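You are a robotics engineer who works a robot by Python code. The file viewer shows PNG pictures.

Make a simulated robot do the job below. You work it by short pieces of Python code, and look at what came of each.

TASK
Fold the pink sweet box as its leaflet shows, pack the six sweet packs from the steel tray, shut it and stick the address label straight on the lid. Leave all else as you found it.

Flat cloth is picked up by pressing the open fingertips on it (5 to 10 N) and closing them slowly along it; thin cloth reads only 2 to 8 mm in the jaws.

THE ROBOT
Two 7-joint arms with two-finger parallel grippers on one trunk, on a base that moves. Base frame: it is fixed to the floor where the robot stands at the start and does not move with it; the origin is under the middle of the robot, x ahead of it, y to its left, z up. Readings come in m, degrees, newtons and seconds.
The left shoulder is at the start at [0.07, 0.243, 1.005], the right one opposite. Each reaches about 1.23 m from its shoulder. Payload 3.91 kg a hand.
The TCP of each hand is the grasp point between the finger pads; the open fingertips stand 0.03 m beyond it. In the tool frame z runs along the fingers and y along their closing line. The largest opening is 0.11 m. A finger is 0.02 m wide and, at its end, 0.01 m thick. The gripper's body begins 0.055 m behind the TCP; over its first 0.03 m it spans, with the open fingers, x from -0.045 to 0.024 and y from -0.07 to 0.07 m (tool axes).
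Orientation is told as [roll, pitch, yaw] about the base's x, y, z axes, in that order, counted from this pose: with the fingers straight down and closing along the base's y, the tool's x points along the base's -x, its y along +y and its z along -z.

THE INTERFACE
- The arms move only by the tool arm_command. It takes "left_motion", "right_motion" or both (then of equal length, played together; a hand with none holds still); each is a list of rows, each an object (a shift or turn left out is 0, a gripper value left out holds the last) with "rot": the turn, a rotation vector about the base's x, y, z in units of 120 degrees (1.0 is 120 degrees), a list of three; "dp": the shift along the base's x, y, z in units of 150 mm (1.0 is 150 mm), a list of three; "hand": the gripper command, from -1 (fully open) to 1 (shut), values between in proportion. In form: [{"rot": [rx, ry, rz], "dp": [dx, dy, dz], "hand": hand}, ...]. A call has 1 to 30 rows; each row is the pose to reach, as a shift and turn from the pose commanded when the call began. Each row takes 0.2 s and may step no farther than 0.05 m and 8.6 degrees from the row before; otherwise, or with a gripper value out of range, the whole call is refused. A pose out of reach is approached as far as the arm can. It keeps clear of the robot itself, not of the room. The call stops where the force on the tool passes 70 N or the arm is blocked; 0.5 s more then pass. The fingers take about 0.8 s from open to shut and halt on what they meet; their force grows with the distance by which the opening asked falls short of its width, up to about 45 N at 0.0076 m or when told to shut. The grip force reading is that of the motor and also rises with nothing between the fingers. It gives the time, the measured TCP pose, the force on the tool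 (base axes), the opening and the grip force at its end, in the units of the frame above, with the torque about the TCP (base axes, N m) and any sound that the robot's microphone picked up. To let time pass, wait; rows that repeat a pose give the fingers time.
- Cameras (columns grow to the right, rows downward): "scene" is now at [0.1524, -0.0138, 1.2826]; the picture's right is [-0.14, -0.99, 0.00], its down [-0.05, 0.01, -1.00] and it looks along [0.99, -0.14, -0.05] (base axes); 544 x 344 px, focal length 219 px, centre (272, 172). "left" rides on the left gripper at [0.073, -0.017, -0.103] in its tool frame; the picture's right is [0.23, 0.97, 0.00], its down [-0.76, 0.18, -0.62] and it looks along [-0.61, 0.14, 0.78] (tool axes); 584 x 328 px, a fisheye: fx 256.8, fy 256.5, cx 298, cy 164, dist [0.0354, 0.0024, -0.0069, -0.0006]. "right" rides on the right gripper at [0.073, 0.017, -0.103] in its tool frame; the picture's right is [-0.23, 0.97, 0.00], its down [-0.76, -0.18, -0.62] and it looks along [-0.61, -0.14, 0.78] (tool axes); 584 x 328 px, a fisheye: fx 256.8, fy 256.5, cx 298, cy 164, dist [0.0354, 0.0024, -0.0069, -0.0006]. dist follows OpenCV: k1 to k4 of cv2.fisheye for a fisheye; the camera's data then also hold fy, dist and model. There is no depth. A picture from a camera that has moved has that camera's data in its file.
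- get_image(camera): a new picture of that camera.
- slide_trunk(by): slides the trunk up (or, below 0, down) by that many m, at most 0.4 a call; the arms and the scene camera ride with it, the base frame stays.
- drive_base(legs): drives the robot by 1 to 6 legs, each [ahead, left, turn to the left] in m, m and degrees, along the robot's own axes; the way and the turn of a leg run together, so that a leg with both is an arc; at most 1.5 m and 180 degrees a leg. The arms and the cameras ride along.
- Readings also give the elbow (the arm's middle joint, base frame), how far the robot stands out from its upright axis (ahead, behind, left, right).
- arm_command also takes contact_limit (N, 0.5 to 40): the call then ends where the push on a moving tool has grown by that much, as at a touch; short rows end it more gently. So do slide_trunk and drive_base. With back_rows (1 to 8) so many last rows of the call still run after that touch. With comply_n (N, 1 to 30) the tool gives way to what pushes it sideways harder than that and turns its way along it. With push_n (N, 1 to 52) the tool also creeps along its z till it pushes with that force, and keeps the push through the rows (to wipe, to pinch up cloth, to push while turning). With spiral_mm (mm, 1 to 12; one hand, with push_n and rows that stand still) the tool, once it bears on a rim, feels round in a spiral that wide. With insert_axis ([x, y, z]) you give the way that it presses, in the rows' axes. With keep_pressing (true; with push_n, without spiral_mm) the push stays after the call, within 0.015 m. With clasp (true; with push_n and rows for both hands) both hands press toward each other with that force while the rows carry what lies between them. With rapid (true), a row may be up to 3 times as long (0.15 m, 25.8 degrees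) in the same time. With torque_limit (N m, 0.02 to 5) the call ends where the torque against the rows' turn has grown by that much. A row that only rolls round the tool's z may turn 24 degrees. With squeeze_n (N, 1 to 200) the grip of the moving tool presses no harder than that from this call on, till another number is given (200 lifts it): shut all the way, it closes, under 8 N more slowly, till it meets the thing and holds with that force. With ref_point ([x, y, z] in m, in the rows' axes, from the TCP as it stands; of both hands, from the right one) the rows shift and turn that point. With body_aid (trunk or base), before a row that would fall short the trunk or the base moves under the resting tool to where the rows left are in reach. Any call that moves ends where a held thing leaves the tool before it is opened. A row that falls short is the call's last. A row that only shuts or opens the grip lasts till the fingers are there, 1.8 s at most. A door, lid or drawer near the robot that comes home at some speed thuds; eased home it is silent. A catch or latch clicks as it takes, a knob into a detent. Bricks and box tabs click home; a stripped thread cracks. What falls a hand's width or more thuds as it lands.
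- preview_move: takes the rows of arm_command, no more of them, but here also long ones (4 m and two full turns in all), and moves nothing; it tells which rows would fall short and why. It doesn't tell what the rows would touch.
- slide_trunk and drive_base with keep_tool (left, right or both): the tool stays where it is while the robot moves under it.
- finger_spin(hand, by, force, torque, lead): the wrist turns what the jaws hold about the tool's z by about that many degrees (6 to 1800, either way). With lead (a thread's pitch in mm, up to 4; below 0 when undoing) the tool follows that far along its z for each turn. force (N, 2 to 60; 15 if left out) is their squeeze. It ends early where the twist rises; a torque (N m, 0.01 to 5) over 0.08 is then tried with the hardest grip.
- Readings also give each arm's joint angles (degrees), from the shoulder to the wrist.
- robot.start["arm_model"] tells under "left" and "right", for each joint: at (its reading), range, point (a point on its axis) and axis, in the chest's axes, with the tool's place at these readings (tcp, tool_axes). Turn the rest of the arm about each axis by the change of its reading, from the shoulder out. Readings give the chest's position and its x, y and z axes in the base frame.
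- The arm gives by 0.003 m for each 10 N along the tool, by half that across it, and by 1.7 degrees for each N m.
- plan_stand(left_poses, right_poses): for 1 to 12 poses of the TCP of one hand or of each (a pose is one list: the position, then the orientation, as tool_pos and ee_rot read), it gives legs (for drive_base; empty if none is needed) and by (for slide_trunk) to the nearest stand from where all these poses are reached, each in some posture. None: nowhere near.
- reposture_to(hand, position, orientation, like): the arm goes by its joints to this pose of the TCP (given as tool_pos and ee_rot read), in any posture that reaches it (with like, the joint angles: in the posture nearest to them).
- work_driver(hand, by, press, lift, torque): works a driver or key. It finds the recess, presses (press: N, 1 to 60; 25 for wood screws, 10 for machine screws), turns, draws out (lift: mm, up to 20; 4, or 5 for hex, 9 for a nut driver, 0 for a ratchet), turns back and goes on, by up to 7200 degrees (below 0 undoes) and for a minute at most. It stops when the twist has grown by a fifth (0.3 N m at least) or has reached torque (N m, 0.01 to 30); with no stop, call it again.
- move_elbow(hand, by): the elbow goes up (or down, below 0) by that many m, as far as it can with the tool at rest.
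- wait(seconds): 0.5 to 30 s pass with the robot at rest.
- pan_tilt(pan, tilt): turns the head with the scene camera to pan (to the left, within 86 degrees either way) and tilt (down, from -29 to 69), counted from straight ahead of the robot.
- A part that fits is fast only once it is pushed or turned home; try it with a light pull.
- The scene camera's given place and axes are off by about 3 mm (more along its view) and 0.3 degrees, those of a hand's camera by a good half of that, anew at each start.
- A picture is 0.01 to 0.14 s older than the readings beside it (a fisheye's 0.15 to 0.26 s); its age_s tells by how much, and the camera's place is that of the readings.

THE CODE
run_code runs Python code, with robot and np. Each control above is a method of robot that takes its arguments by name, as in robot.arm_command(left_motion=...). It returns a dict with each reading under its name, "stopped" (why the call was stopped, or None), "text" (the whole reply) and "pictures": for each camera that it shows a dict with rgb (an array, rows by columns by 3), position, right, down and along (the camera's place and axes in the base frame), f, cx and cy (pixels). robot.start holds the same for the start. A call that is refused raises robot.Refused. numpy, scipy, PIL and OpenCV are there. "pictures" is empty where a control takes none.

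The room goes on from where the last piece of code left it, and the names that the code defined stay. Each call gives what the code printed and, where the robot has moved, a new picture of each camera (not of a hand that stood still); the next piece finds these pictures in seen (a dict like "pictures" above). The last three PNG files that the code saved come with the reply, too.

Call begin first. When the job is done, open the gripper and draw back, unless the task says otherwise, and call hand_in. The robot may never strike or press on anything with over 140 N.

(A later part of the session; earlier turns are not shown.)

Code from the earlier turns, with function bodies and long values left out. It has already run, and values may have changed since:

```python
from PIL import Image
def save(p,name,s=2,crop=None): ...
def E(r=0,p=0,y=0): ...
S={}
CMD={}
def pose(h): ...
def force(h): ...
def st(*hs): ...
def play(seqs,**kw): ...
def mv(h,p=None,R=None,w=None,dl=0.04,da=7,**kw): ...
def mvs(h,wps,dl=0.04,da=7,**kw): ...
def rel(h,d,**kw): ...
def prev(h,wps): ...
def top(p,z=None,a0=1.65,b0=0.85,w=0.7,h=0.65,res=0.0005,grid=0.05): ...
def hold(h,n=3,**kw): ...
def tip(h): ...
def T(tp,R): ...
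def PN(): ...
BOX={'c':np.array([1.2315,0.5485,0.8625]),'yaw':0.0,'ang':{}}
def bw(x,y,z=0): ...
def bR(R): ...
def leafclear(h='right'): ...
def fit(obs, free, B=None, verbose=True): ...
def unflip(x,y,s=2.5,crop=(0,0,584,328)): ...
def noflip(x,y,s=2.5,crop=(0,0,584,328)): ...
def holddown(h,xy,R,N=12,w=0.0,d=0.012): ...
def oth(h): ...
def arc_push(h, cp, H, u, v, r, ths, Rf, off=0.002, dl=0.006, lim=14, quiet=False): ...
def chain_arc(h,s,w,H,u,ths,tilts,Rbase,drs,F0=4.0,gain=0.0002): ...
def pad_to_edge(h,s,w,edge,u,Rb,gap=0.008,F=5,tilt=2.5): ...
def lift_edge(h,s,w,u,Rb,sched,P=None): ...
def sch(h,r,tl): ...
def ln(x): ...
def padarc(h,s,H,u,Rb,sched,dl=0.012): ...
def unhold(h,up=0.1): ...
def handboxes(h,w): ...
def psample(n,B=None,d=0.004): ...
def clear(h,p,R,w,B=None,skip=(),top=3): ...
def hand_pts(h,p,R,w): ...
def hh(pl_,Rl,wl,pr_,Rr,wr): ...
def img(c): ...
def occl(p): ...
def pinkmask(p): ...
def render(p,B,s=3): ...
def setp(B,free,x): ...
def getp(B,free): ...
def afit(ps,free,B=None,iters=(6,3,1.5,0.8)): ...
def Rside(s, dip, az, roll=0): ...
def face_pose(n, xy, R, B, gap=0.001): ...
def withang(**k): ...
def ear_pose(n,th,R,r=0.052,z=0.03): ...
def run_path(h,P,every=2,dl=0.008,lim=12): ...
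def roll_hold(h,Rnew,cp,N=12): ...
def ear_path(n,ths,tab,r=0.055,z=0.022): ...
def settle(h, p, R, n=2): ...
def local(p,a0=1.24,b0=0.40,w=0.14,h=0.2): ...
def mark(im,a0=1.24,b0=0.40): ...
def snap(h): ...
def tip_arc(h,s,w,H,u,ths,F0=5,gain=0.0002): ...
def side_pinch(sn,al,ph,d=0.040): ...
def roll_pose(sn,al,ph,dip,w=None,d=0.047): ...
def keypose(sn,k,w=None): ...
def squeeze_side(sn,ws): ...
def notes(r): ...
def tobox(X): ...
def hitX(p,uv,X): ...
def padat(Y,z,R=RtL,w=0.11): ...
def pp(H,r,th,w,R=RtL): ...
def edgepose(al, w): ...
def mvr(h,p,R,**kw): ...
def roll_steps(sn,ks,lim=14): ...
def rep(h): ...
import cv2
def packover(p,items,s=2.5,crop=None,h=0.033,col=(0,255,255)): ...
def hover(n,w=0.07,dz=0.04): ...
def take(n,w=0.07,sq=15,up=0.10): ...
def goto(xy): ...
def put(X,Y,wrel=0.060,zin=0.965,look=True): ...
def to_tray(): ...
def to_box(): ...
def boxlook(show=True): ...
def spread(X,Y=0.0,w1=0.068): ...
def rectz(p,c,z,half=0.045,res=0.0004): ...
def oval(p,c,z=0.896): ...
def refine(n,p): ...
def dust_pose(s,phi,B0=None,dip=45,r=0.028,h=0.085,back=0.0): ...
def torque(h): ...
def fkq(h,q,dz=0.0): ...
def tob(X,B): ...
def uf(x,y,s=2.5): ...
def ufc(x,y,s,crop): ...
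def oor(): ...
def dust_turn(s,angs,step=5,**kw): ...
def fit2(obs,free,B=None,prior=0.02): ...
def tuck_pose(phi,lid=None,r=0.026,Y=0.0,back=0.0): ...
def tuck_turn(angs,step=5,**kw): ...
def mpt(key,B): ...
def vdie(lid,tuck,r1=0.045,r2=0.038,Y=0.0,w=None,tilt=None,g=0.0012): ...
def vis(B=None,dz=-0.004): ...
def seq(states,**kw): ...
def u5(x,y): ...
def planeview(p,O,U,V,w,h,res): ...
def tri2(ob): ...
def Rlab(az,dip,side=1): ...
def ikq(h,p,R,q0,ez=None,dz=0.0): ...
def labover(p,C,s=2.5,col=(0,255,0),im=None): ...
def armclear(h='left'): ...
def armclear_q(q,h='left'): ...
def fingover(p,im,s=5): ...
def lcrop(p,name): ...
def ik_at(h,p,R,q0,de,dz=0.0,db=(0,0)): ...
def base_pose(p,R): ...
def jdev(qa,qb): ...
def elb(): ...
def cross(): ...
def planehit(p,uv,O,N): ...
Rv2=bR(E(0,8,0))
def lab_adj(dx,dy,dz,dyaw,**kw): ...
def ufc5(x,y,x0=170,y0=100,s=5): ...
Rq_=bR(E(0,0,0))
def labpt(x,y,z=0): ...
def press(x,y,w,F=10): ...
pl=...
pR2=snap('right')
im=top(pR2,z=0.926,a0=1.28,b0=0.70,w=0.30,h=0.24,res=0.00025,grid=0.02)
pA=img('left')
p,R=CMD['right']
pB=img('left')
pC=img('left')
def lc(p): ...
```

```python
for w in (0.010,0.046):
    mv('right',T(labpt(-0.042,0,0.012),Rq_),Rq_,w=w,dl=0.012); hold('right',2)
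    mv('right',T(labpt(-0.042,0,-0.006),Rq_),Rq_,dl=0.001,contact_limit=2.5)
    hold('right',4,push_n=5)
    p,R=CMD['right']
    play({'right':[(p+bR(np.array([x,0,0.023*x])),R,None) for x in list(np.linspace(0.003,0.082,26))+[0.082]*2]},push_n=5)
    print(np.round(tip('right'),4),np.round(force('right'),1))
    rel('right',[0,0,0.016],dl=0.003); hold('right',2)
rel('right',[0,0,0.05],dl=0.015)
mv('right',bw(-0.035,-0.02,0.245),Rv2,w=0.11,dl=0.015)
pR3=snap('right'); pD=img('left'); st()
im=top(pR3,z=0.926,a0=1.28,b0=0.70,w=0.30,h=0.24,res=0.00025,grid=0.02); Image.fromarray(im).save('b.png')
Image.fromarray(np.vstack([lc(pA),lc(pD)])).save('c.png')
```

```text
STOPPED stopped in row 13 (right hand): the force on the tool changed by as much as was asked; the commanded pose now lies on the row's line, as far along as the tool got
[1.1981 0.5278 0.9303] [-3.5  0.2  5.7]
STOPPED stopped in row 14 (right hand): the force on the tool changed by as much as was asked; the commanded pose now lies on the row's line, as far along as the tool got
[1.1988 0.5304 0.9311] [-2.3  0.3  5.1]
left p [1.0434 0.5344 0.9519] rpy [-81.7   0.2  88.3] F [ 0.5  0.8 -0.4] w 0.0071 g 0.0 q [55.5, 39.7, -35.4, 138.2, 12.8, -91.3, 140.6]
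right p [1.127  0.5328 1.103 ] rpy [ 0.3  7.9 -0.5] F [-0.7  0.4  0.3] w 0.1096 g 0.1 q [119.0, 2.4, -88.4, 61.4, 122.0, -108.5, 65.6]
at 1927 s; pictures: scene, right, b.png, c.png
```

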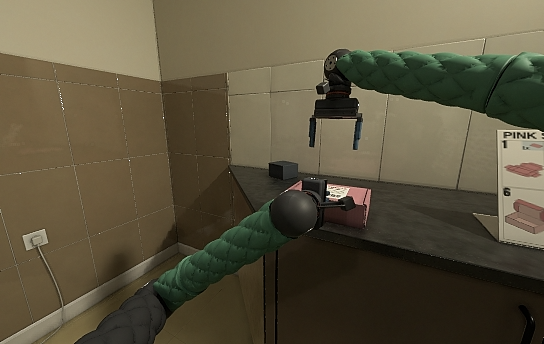

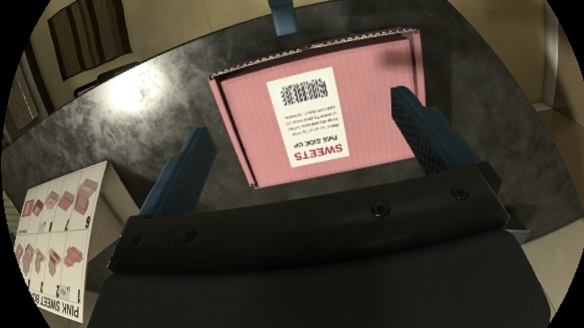

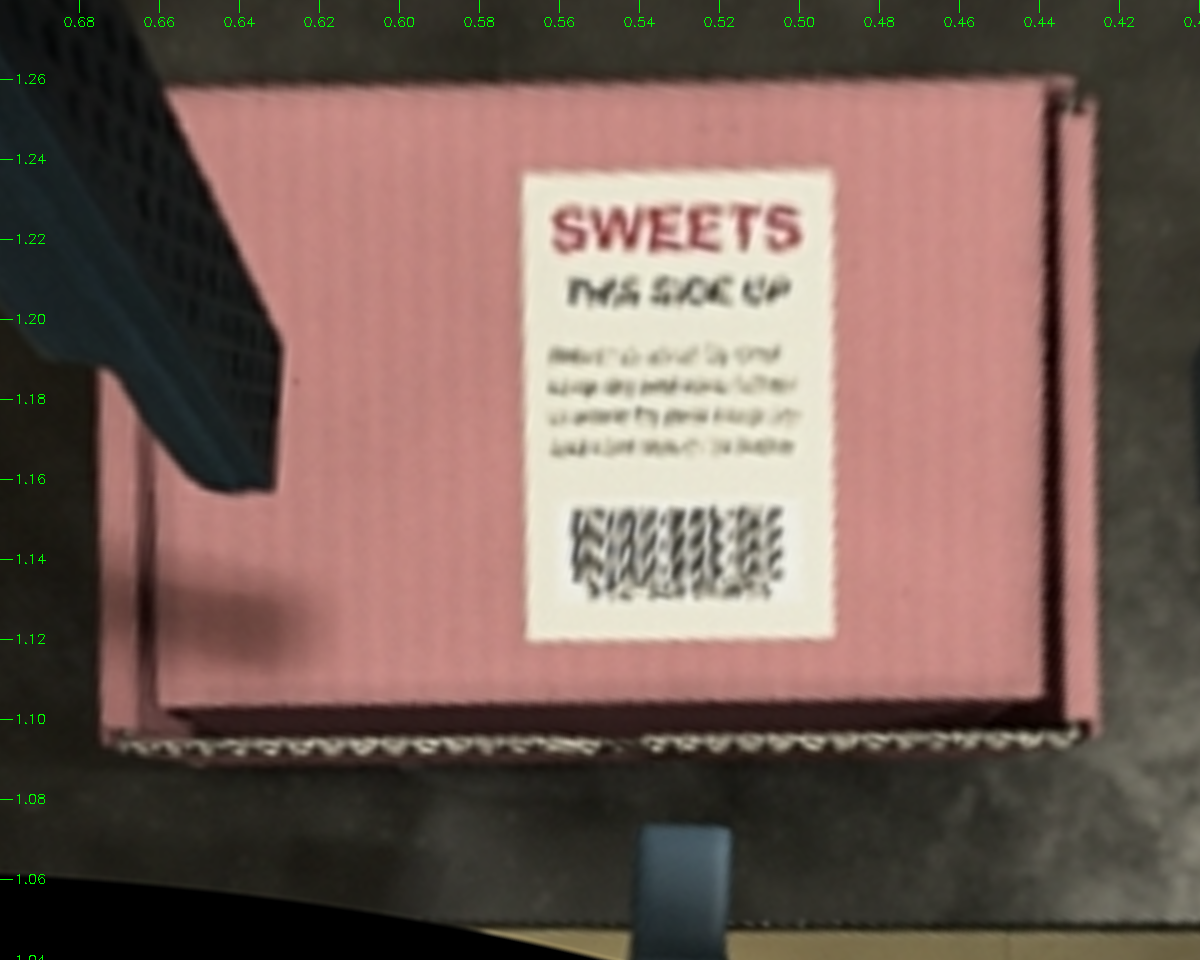

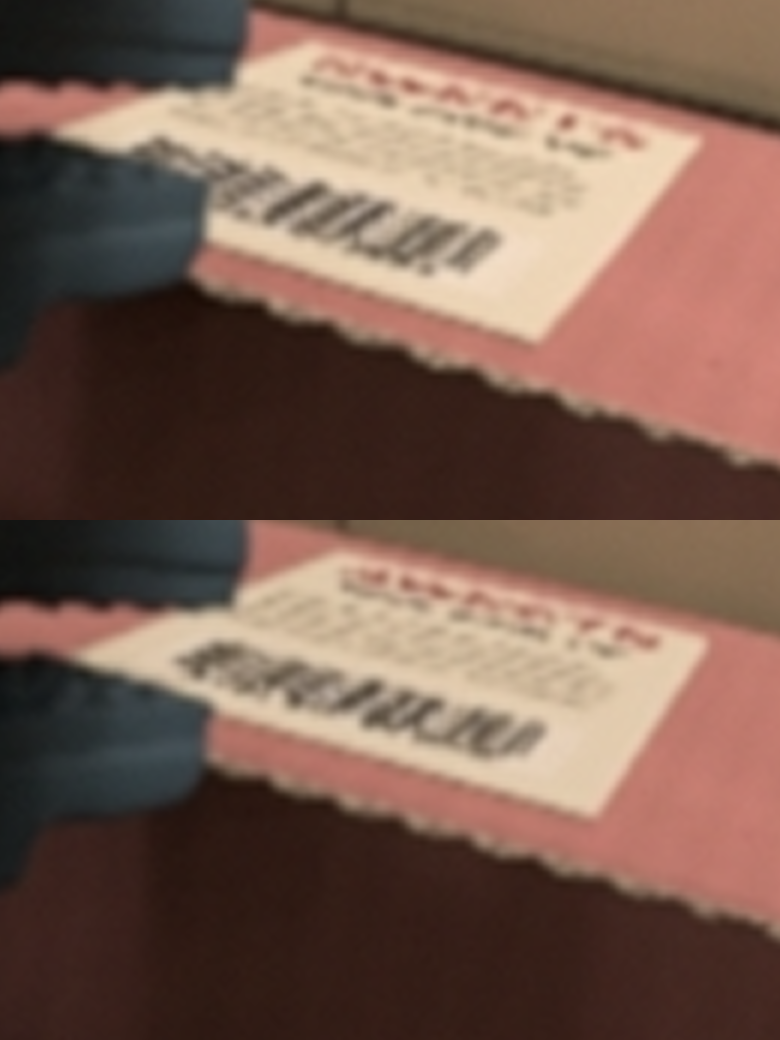

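```python
BOX['c']=np.array([1.1752,0.552,0.8617]); BOX['yaw']=0.5
def Rside(dip,roll):  # roll 0: camera right; 90: camera on top
    R=Rlab(BOX['yaw'],dip,-1); c,s=np.cos(np.radians(roll)),np.sin(np.radians(roll))
    for sg in (1,-1):
        R2=R@np.array([[c,-sg*s,0],[sg*s,c,0],[0,0,1]])
        if R2[2,0]>=-1e-6: return R2
pl_,Rl_=pose('left')
for dip in (15,25):
    Rg=Rside(dip,90); print(np.round(Rg,2))
    prev('left',[(pl_+[0,0,0.01],Rside(dip,45)),(pl_+[0,0,0.01],Rg),(T(bw(-0.10,0,0.04),Rg),Rg),(T(bw(-0.085,0,0.04),Rg),Rg)])
Rb=bR(E(0,0,0))
prev('right',[(T(bw(0.11,0,0.12),Rb),Rb),(T(bw(0.11,0,0.05),Rb),Rb),(T(bw(0.08,0,0.05),Rb),Rb)])
save(seen['scene'] if 'scene' in seen else img('scene'),'a.png',8,crop=(270,160,390,245))
```

```text
[[ 0.26  0.01  0.97]
 [ 0.   -1.    0.01]
 [ 0.97 -0.   -0.26]]
every row is in reach
[[ 0.42  0.01  0.91]
 [ 0.   -1.    0.01]
 [ 0.91 -0.   -0.42]]
every row is in reach
every row is in reach
at 1927 s; pictures: scene, a.png
```

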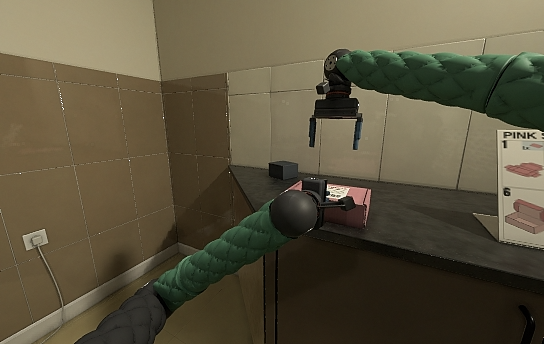

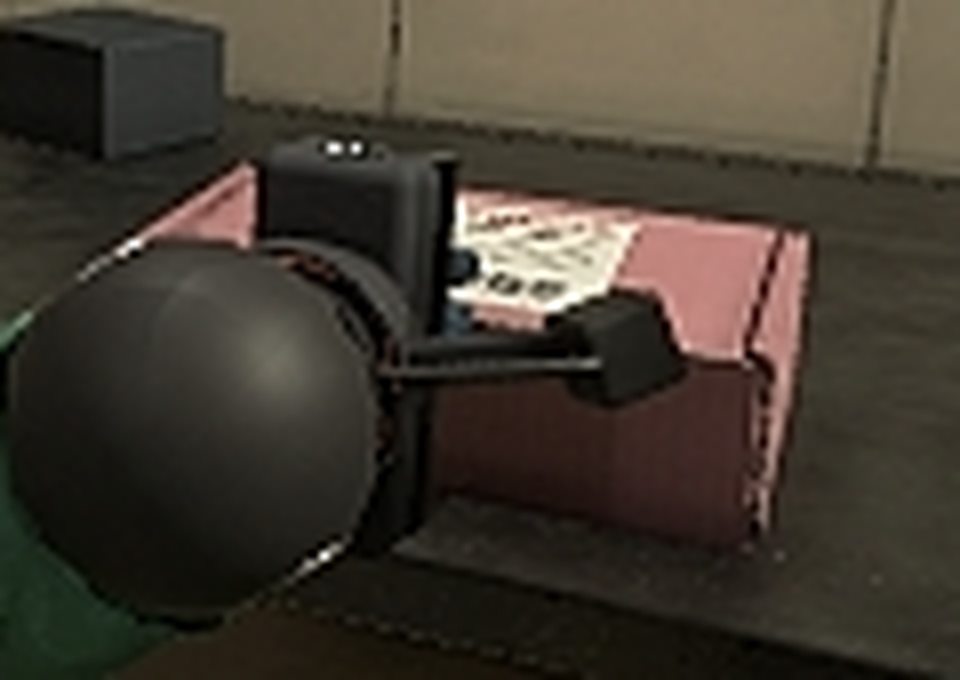

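```python
Rg=Rside(16,90); pl_,Rl_=pose('left')
q,el=ikq('left',T(bw(-0.085,0,0.04),Rg),Rg,S['left_joint angles']); print(np.round(q),el)
print(hh(pl_+[0,0,0.01],Rg,0.09,*pose('right'),0.11))
mvs('left',[(pl_+[0,0,0.01],Rside(12,45),None),(pl_+[0.0,0.01,0.005],Rg,0.09)])
st(); print(armclear('left'),elb())
mv('left',T(bw(-0.102,0,0.042),Rg),Rg,dl=0.008,contact_limit=3)
pL=snap('left'); pR=img('right'); st(); print(armclear('left'),tip('left'))
save(np.ascontiguousarray(pL['rgb'][::-1,::-1]),'a.png',2.5)
im=top(pR,z=0.926,a0=1.28,b0=0.70,w=0.30,h=0.24,res=0.00025,grid=0.02); Image.fromarray(im).save('b.png')
```

```text
[ 38.   7. -10. 135.  -1. -98. 192.] [0.7775 0.652  0.4829]
117
left p [1.0416 0.5448 0.9555] rpy [   1.5   74.2 -178.1] F [ 0.2 -0.4  0.6] w 0.0904 g 0.0 q [42.1, -15.5, 0.8, 137.3, -13.3, -103.1, 168.2]
right p [1.1261 0.5341 1.1047] rpy [ 0.4  7.9 -0.5] F [-1.  -0.3  0.7] w 0.1096 g 0.1 q [119.7, 2.1, -89.6, 61.1, 122.9, -108.0, 65.2]
[np.float64(0.244), np.float64(0.207)] [0.797 0.446 0.523]
left p [1.0417 0.5528 0.9079] rpy [   1.1   74.1 -178.3] F [-0.5  0.7 -0.9] w 0.0904 g 0.1 q [36.0, -13.7, 0.8, 138.6, -10.7, -98.6, 169.5]
right p [1.126  0.534  1.1048] rpy [ 0.4  7.9 -0.5] F [-0.   0.9 -0.9] w 0.1096 g 0.1 q [119.7, 2.1, -89.6, 61.0, 122.9, -108.1, 65.2]
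[np.float64(0.282), np.float64(0.208)] [1.0705 0.553  0.8997]
at 1934 s; pictures: scene, left, a.png, b.png
```

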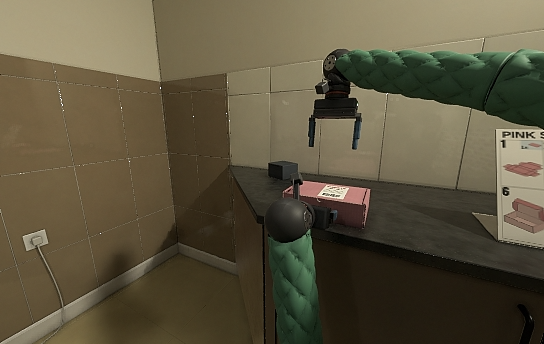

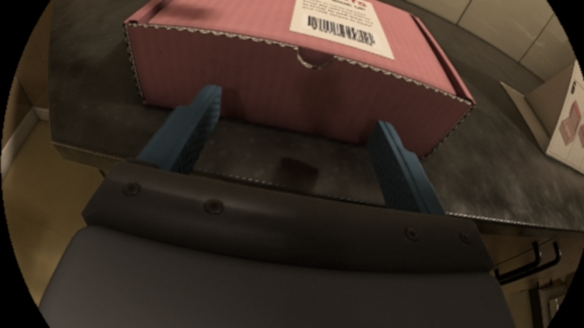

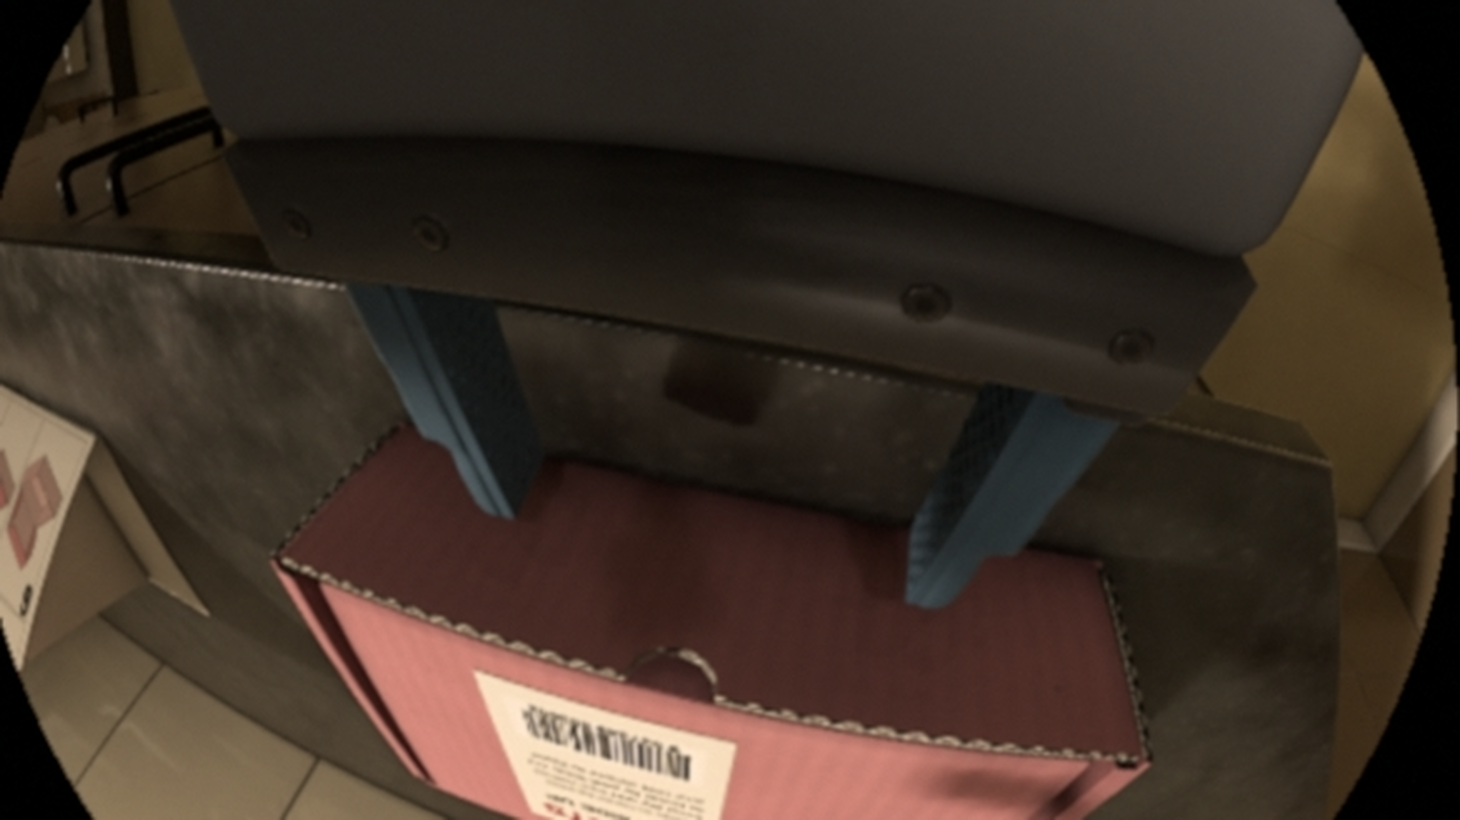

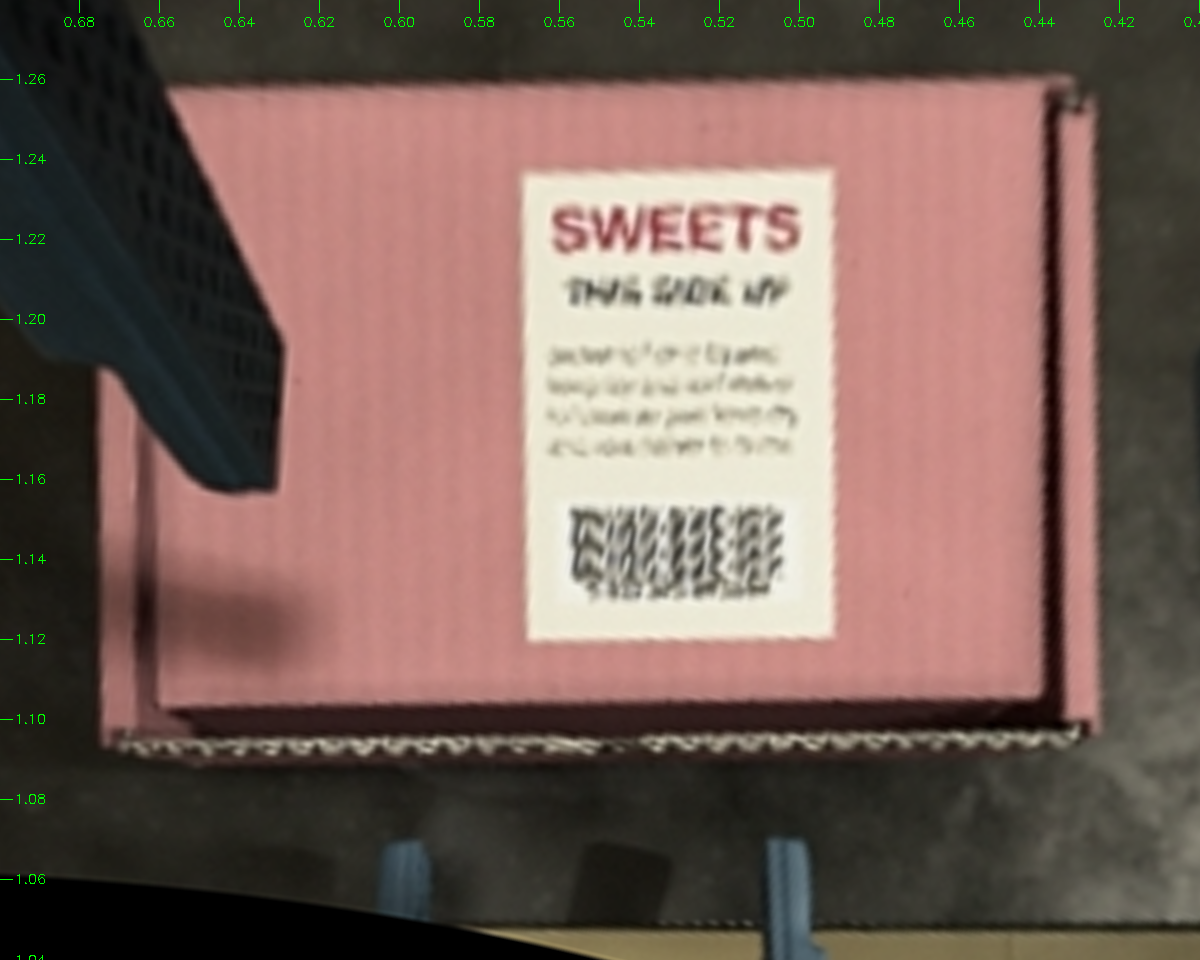

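```python
rel('left',bR(np.array([0.017,0,0.003])),dl=0.003,contact_limit=2)
Rb=bR(E(0,0,0))
mv('right',T(bw(0.112,0,0.13),Rb),Rb,dl=0.025)
print(leafclear('right'))
mv('right',T(bw(0.112,0,0.052),Rb),Rb,dl=0.008,contact_limit=3)
pR=snap('right'); pL=img('left'); st(); print(armclear('left'),tip('left'),tip('right'))
save(np.ascontiguousarray(pR['rgb'][::-1,::-1]),'a.png',2.5)
save(pL,'c.png',2.5)
```

```text
0.324
left p [1.0601 0.5534 0.9136] rpy [   1.2   74.1 -178.3] F [ 0.4  0.  -0.4] w 0.0904 g 0.2 q [37.2, -13.4, 1.2, 136.4, -10.4, -97.6, 169.8]
right p [1.2862 0.5525 0.9415] rpy [0.3 0.1 0.8] F [-0.4 -0.5 -0.3] w 0.1096 g 0.0 q [109.5, -6.6, -97.5, 41.7, 110.0, -97.5, 47.9]
[np.float64(0.273), np.float64(0.192)] [1.0889 0.5536 0.9054] [1.2861 0.5527 0.9115]
at 1942 s; pictures: scene, right, left, a.png, c.png
```

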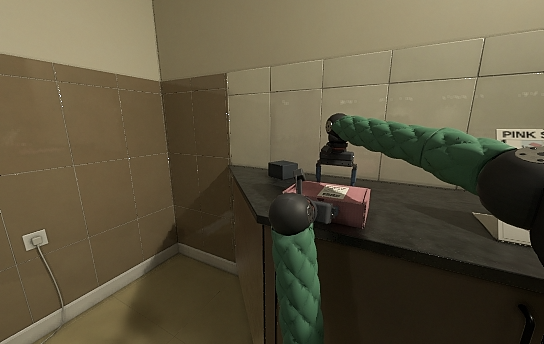

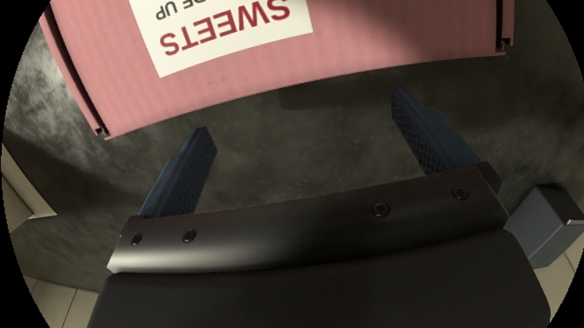

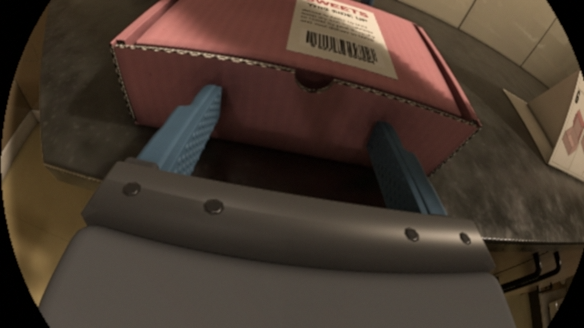

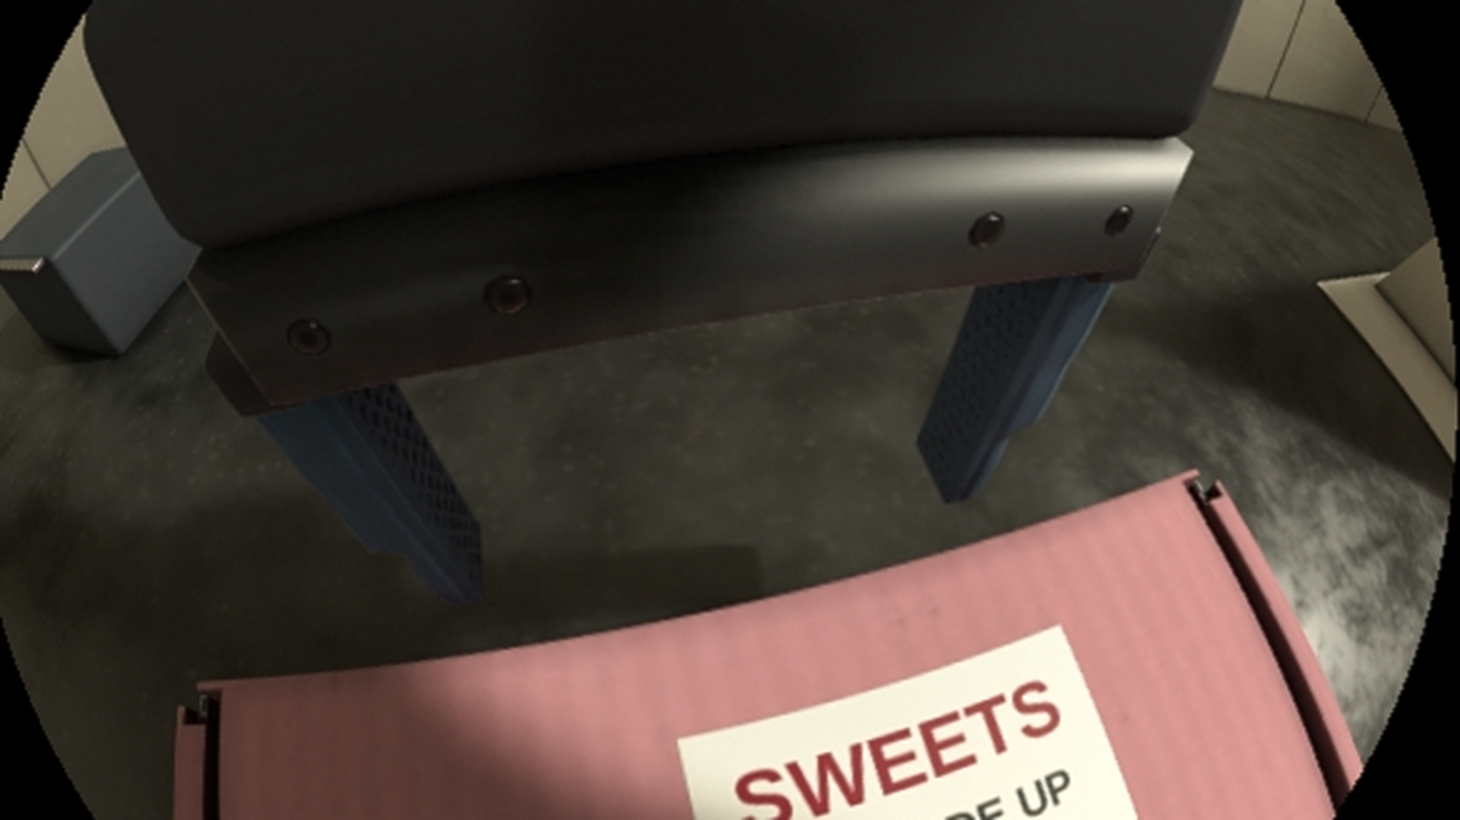

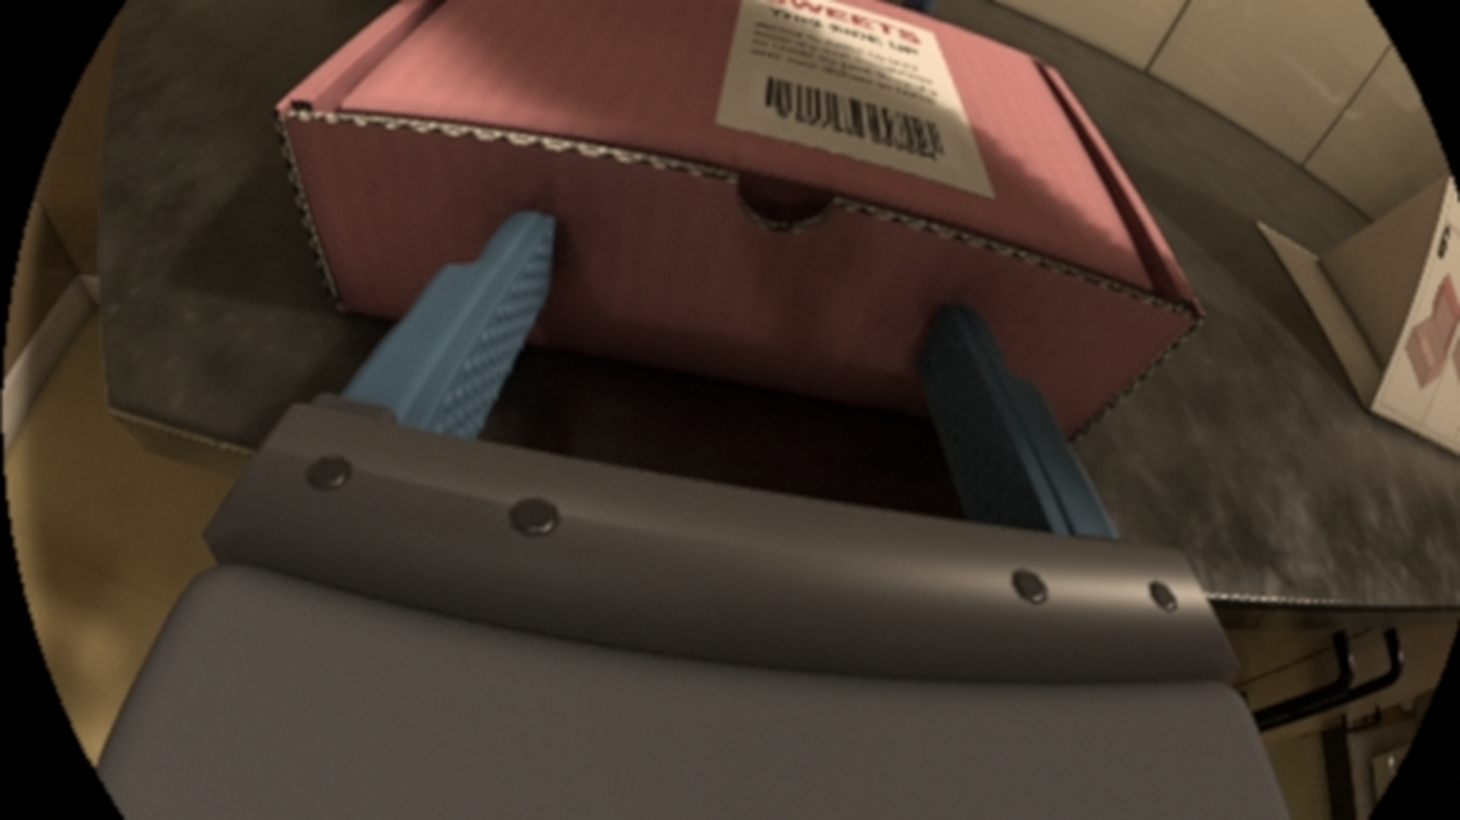

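```python
rel('right',bR(np.array([-0.012,0,0])),dl=0.003,contact_limit=2)
print(tip('right'),force('right'))
for k in range(5):
    r=rel('right',bR(np.array([-0.004,0,0])),dl=0.001,contact_limit=6)
    hold('right',2)
    print(np.round(tip('right'),4),np.round(force('right'),1),np.round(force('left'),1))
    if r['stopped'] or force('right')[0]>6: break
pR=snap('right'); pL=img('left'); st()
save(np.ascontiguousarray(pR['rgb'][::-1,::-1]),'a.png',2.5)
save(pL,'c.png',2.5)
```

```text
[1.2778 0.5515 0.911 ] [0.561  0.6444 0.    ]
[1.2711 0.5528 0.9118] [-0.5  0.1 -0.2] [-0.4 -0.1 -0.2]
[1.2684 0.5534 0.9129] [ 1.6  0.6 -0.2] [ 0.4  0.8 -0.2]
[1.2647 0.5522 0.9129] [3.1 1.8 1. ] [-0.2  0.2 -0.1]
[1.2597 0.5529 0.9113] [ 2.2 -0.2 -0.2] [-0.5  0.1  0.3]
[1.2579 0.5536 0.9127] [ 4.  -0.5  0.2] [-1.5 -0.4  0.8]
left p [1.0598 0.5533 0.9136] rpy [   1.1   74.1 -178.3] F [-1.1  0.3  0.4] w 0.0902 g 0.2 q [37.2, -13.4, 1.1, 136.4, -10.4, -97.7, 169.8]
right p [1.2578 0.5535 0.9427] rpy [ 0.3 -0.1  0.7] F [ 4.9 -0.1  1.1] w 0.1095 g 0.0 q [110.2, -3.3, -96.3, 50.3, 109.8, -96.6, 53.2]
at 1952 s; pictures: scene, right, a.png, c.png
```

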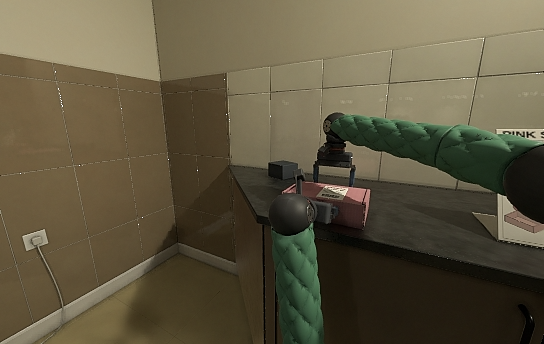

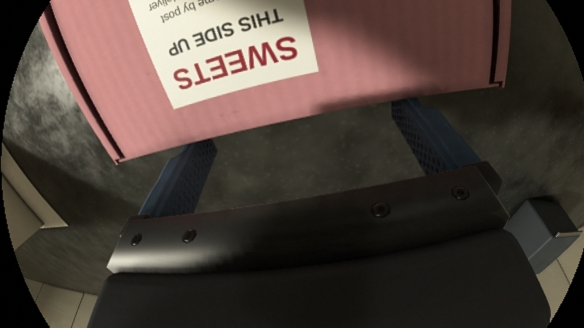

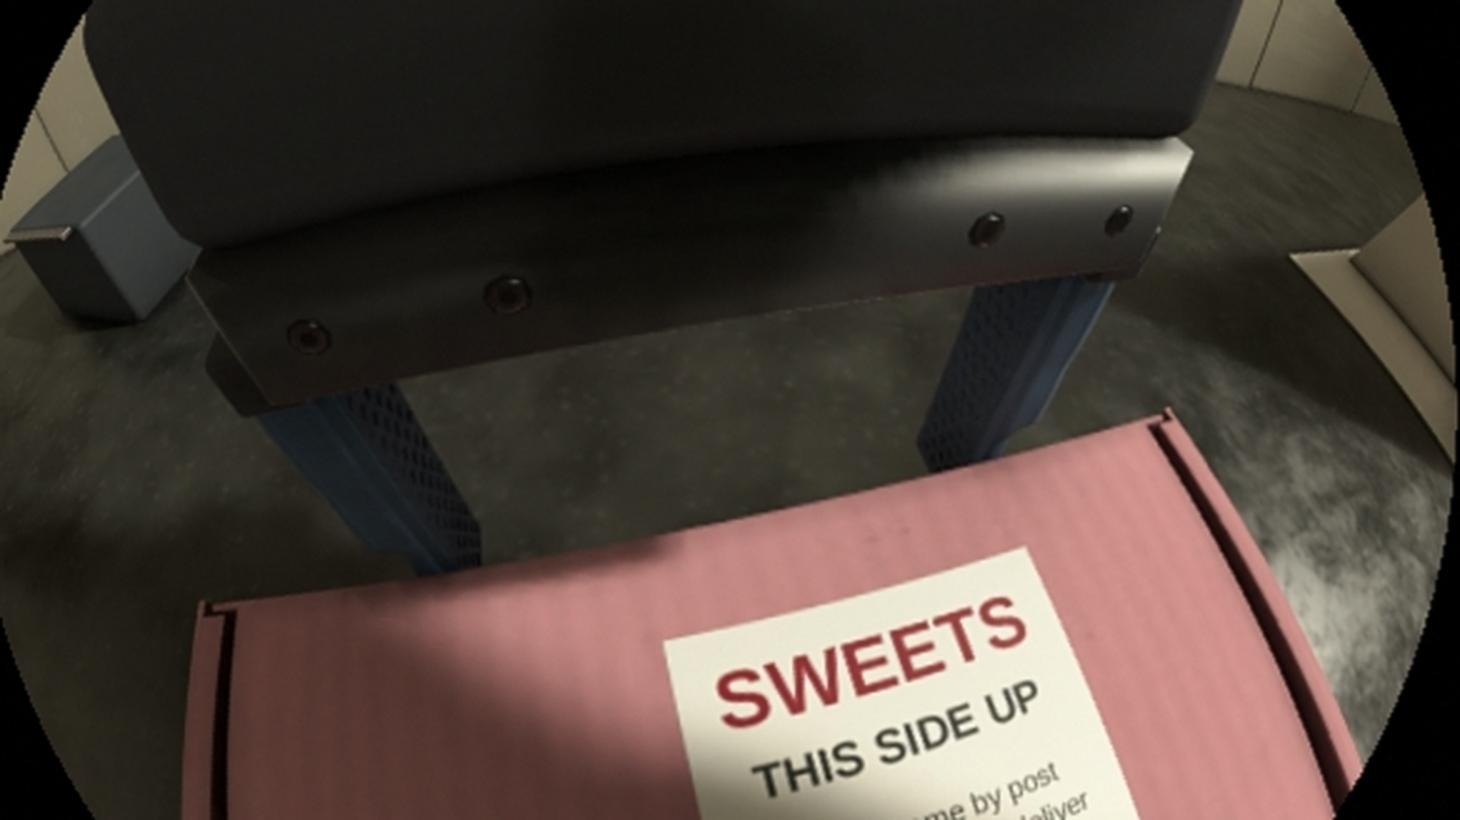

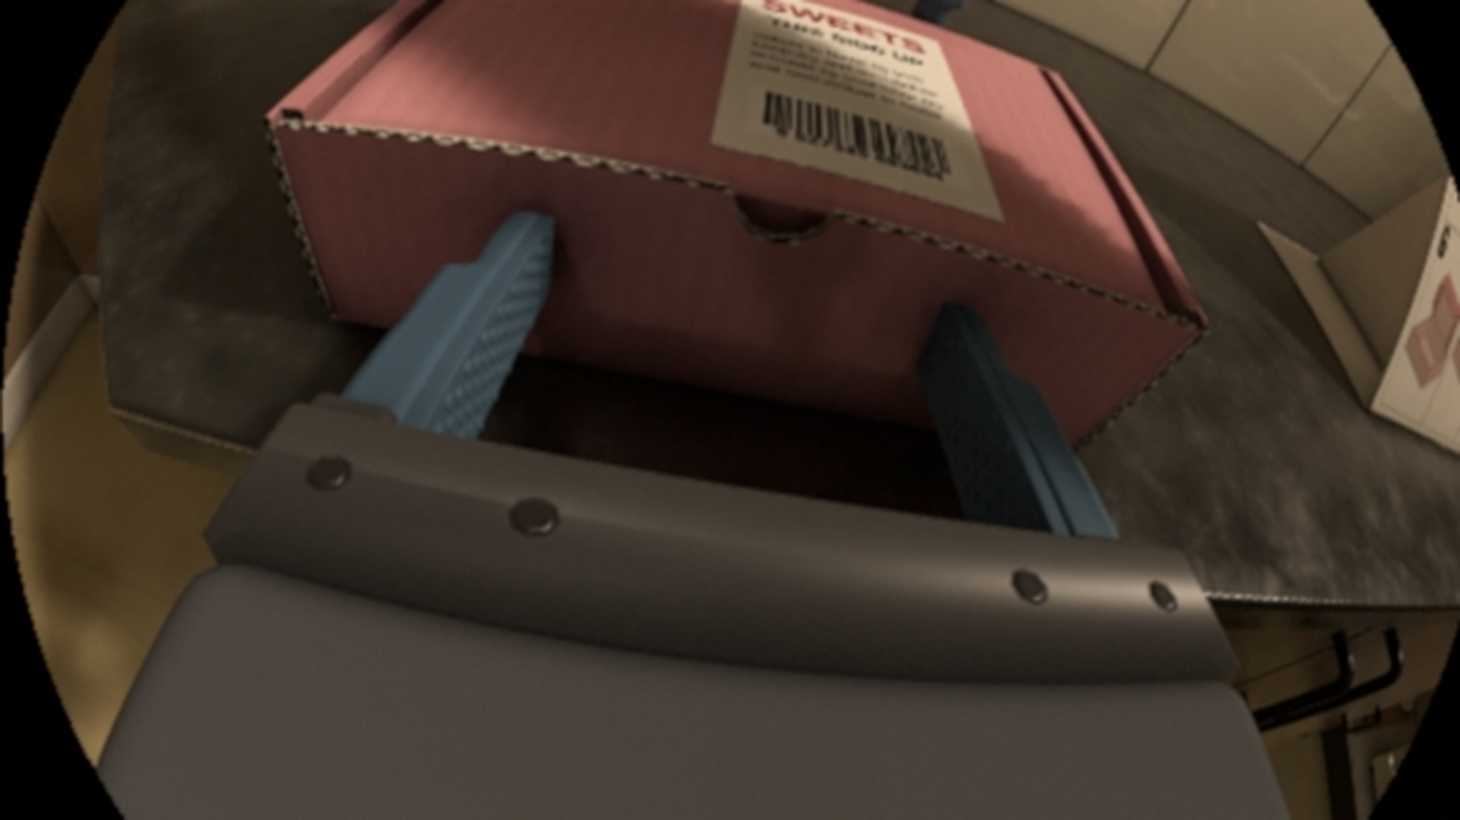

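```python
for k in range(4):
    r=rel('right',bR(np.array([-0.001,0,0])),dl=0.001)
    hold('right',3)
    print(np.round(tip('right'),4),np.round(force('right'),1),np.round(force('left'),1))
    if force('right')[0]>8: break
hold('right',8)
p1=img('right')
rel('right',bR(np.array([0.012,0,0])),dl=0.002)
hold('right',5)
p2=img('right')
rel('left',bR(np.array([-0.012,0,0])),dl=0.003)
rel('right',[0,0,0.07],dl=0.015)
Rv3=bR(E(0,8,0))
mv('right',bw(-0.035,0.0,0.26),Rv3,dl=0.02)
pR=snap('right'); pL=img('left'); st()
im=top(pR,z=0.926,a0=1.28,b0=0.70,w=0.30,h=0.24,res=0.00025,grid=0.02); Image.fromarray(im).save('b.png')
Image.fromarray(np.vstack([cv2.resize(np.ascontiguousarray(p['rgb'][::-1,::-1][140:]),None,fx=2.5,fy=2.5,interpolation=cv2.INTER_CUBIC) for p in (p1,p2)])).save('a.png')
save(pL,'c.png',2.5)
```

```text
[1.2554 0.5532 0.9116] [4.2 0.8 0.3] [-1.7 -0.1  1.1]
[1.255  0.5529 0.9119] [ 6.2 -0.2  0.7] [-3.6 -0.1 -0.8]
[1.2548 0.5532 0.9114] [ 7.4  0.7 -0.1] [-4.3  0.5 -0.4]
[1.2543 0.5535 0.9114] [ 9.  -0.2  0.4] [-5.9  0.2  0. ]
left p [1.0473 0.5493 0.9141] rpy [   1.1   74.1 -178.3] F [-0.5  0.4  0.1] w 0.0903 g 0.1 q [36.9, -13.3, 0.6, 137.8, -10.6, -98.9, 170.0]
right p [1.1414 0.5536 1.121 ] rpy [0.2 7.8 0.7] F [-0.2  0.7  0.6] w 0.1096 g 0.0 q [120.0, -1.8, -89.0, 53.7, 121.7, -110.5, 61.3]
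at 1967 s; pictures: scene, right, left, b.png, a.png, c.png
```

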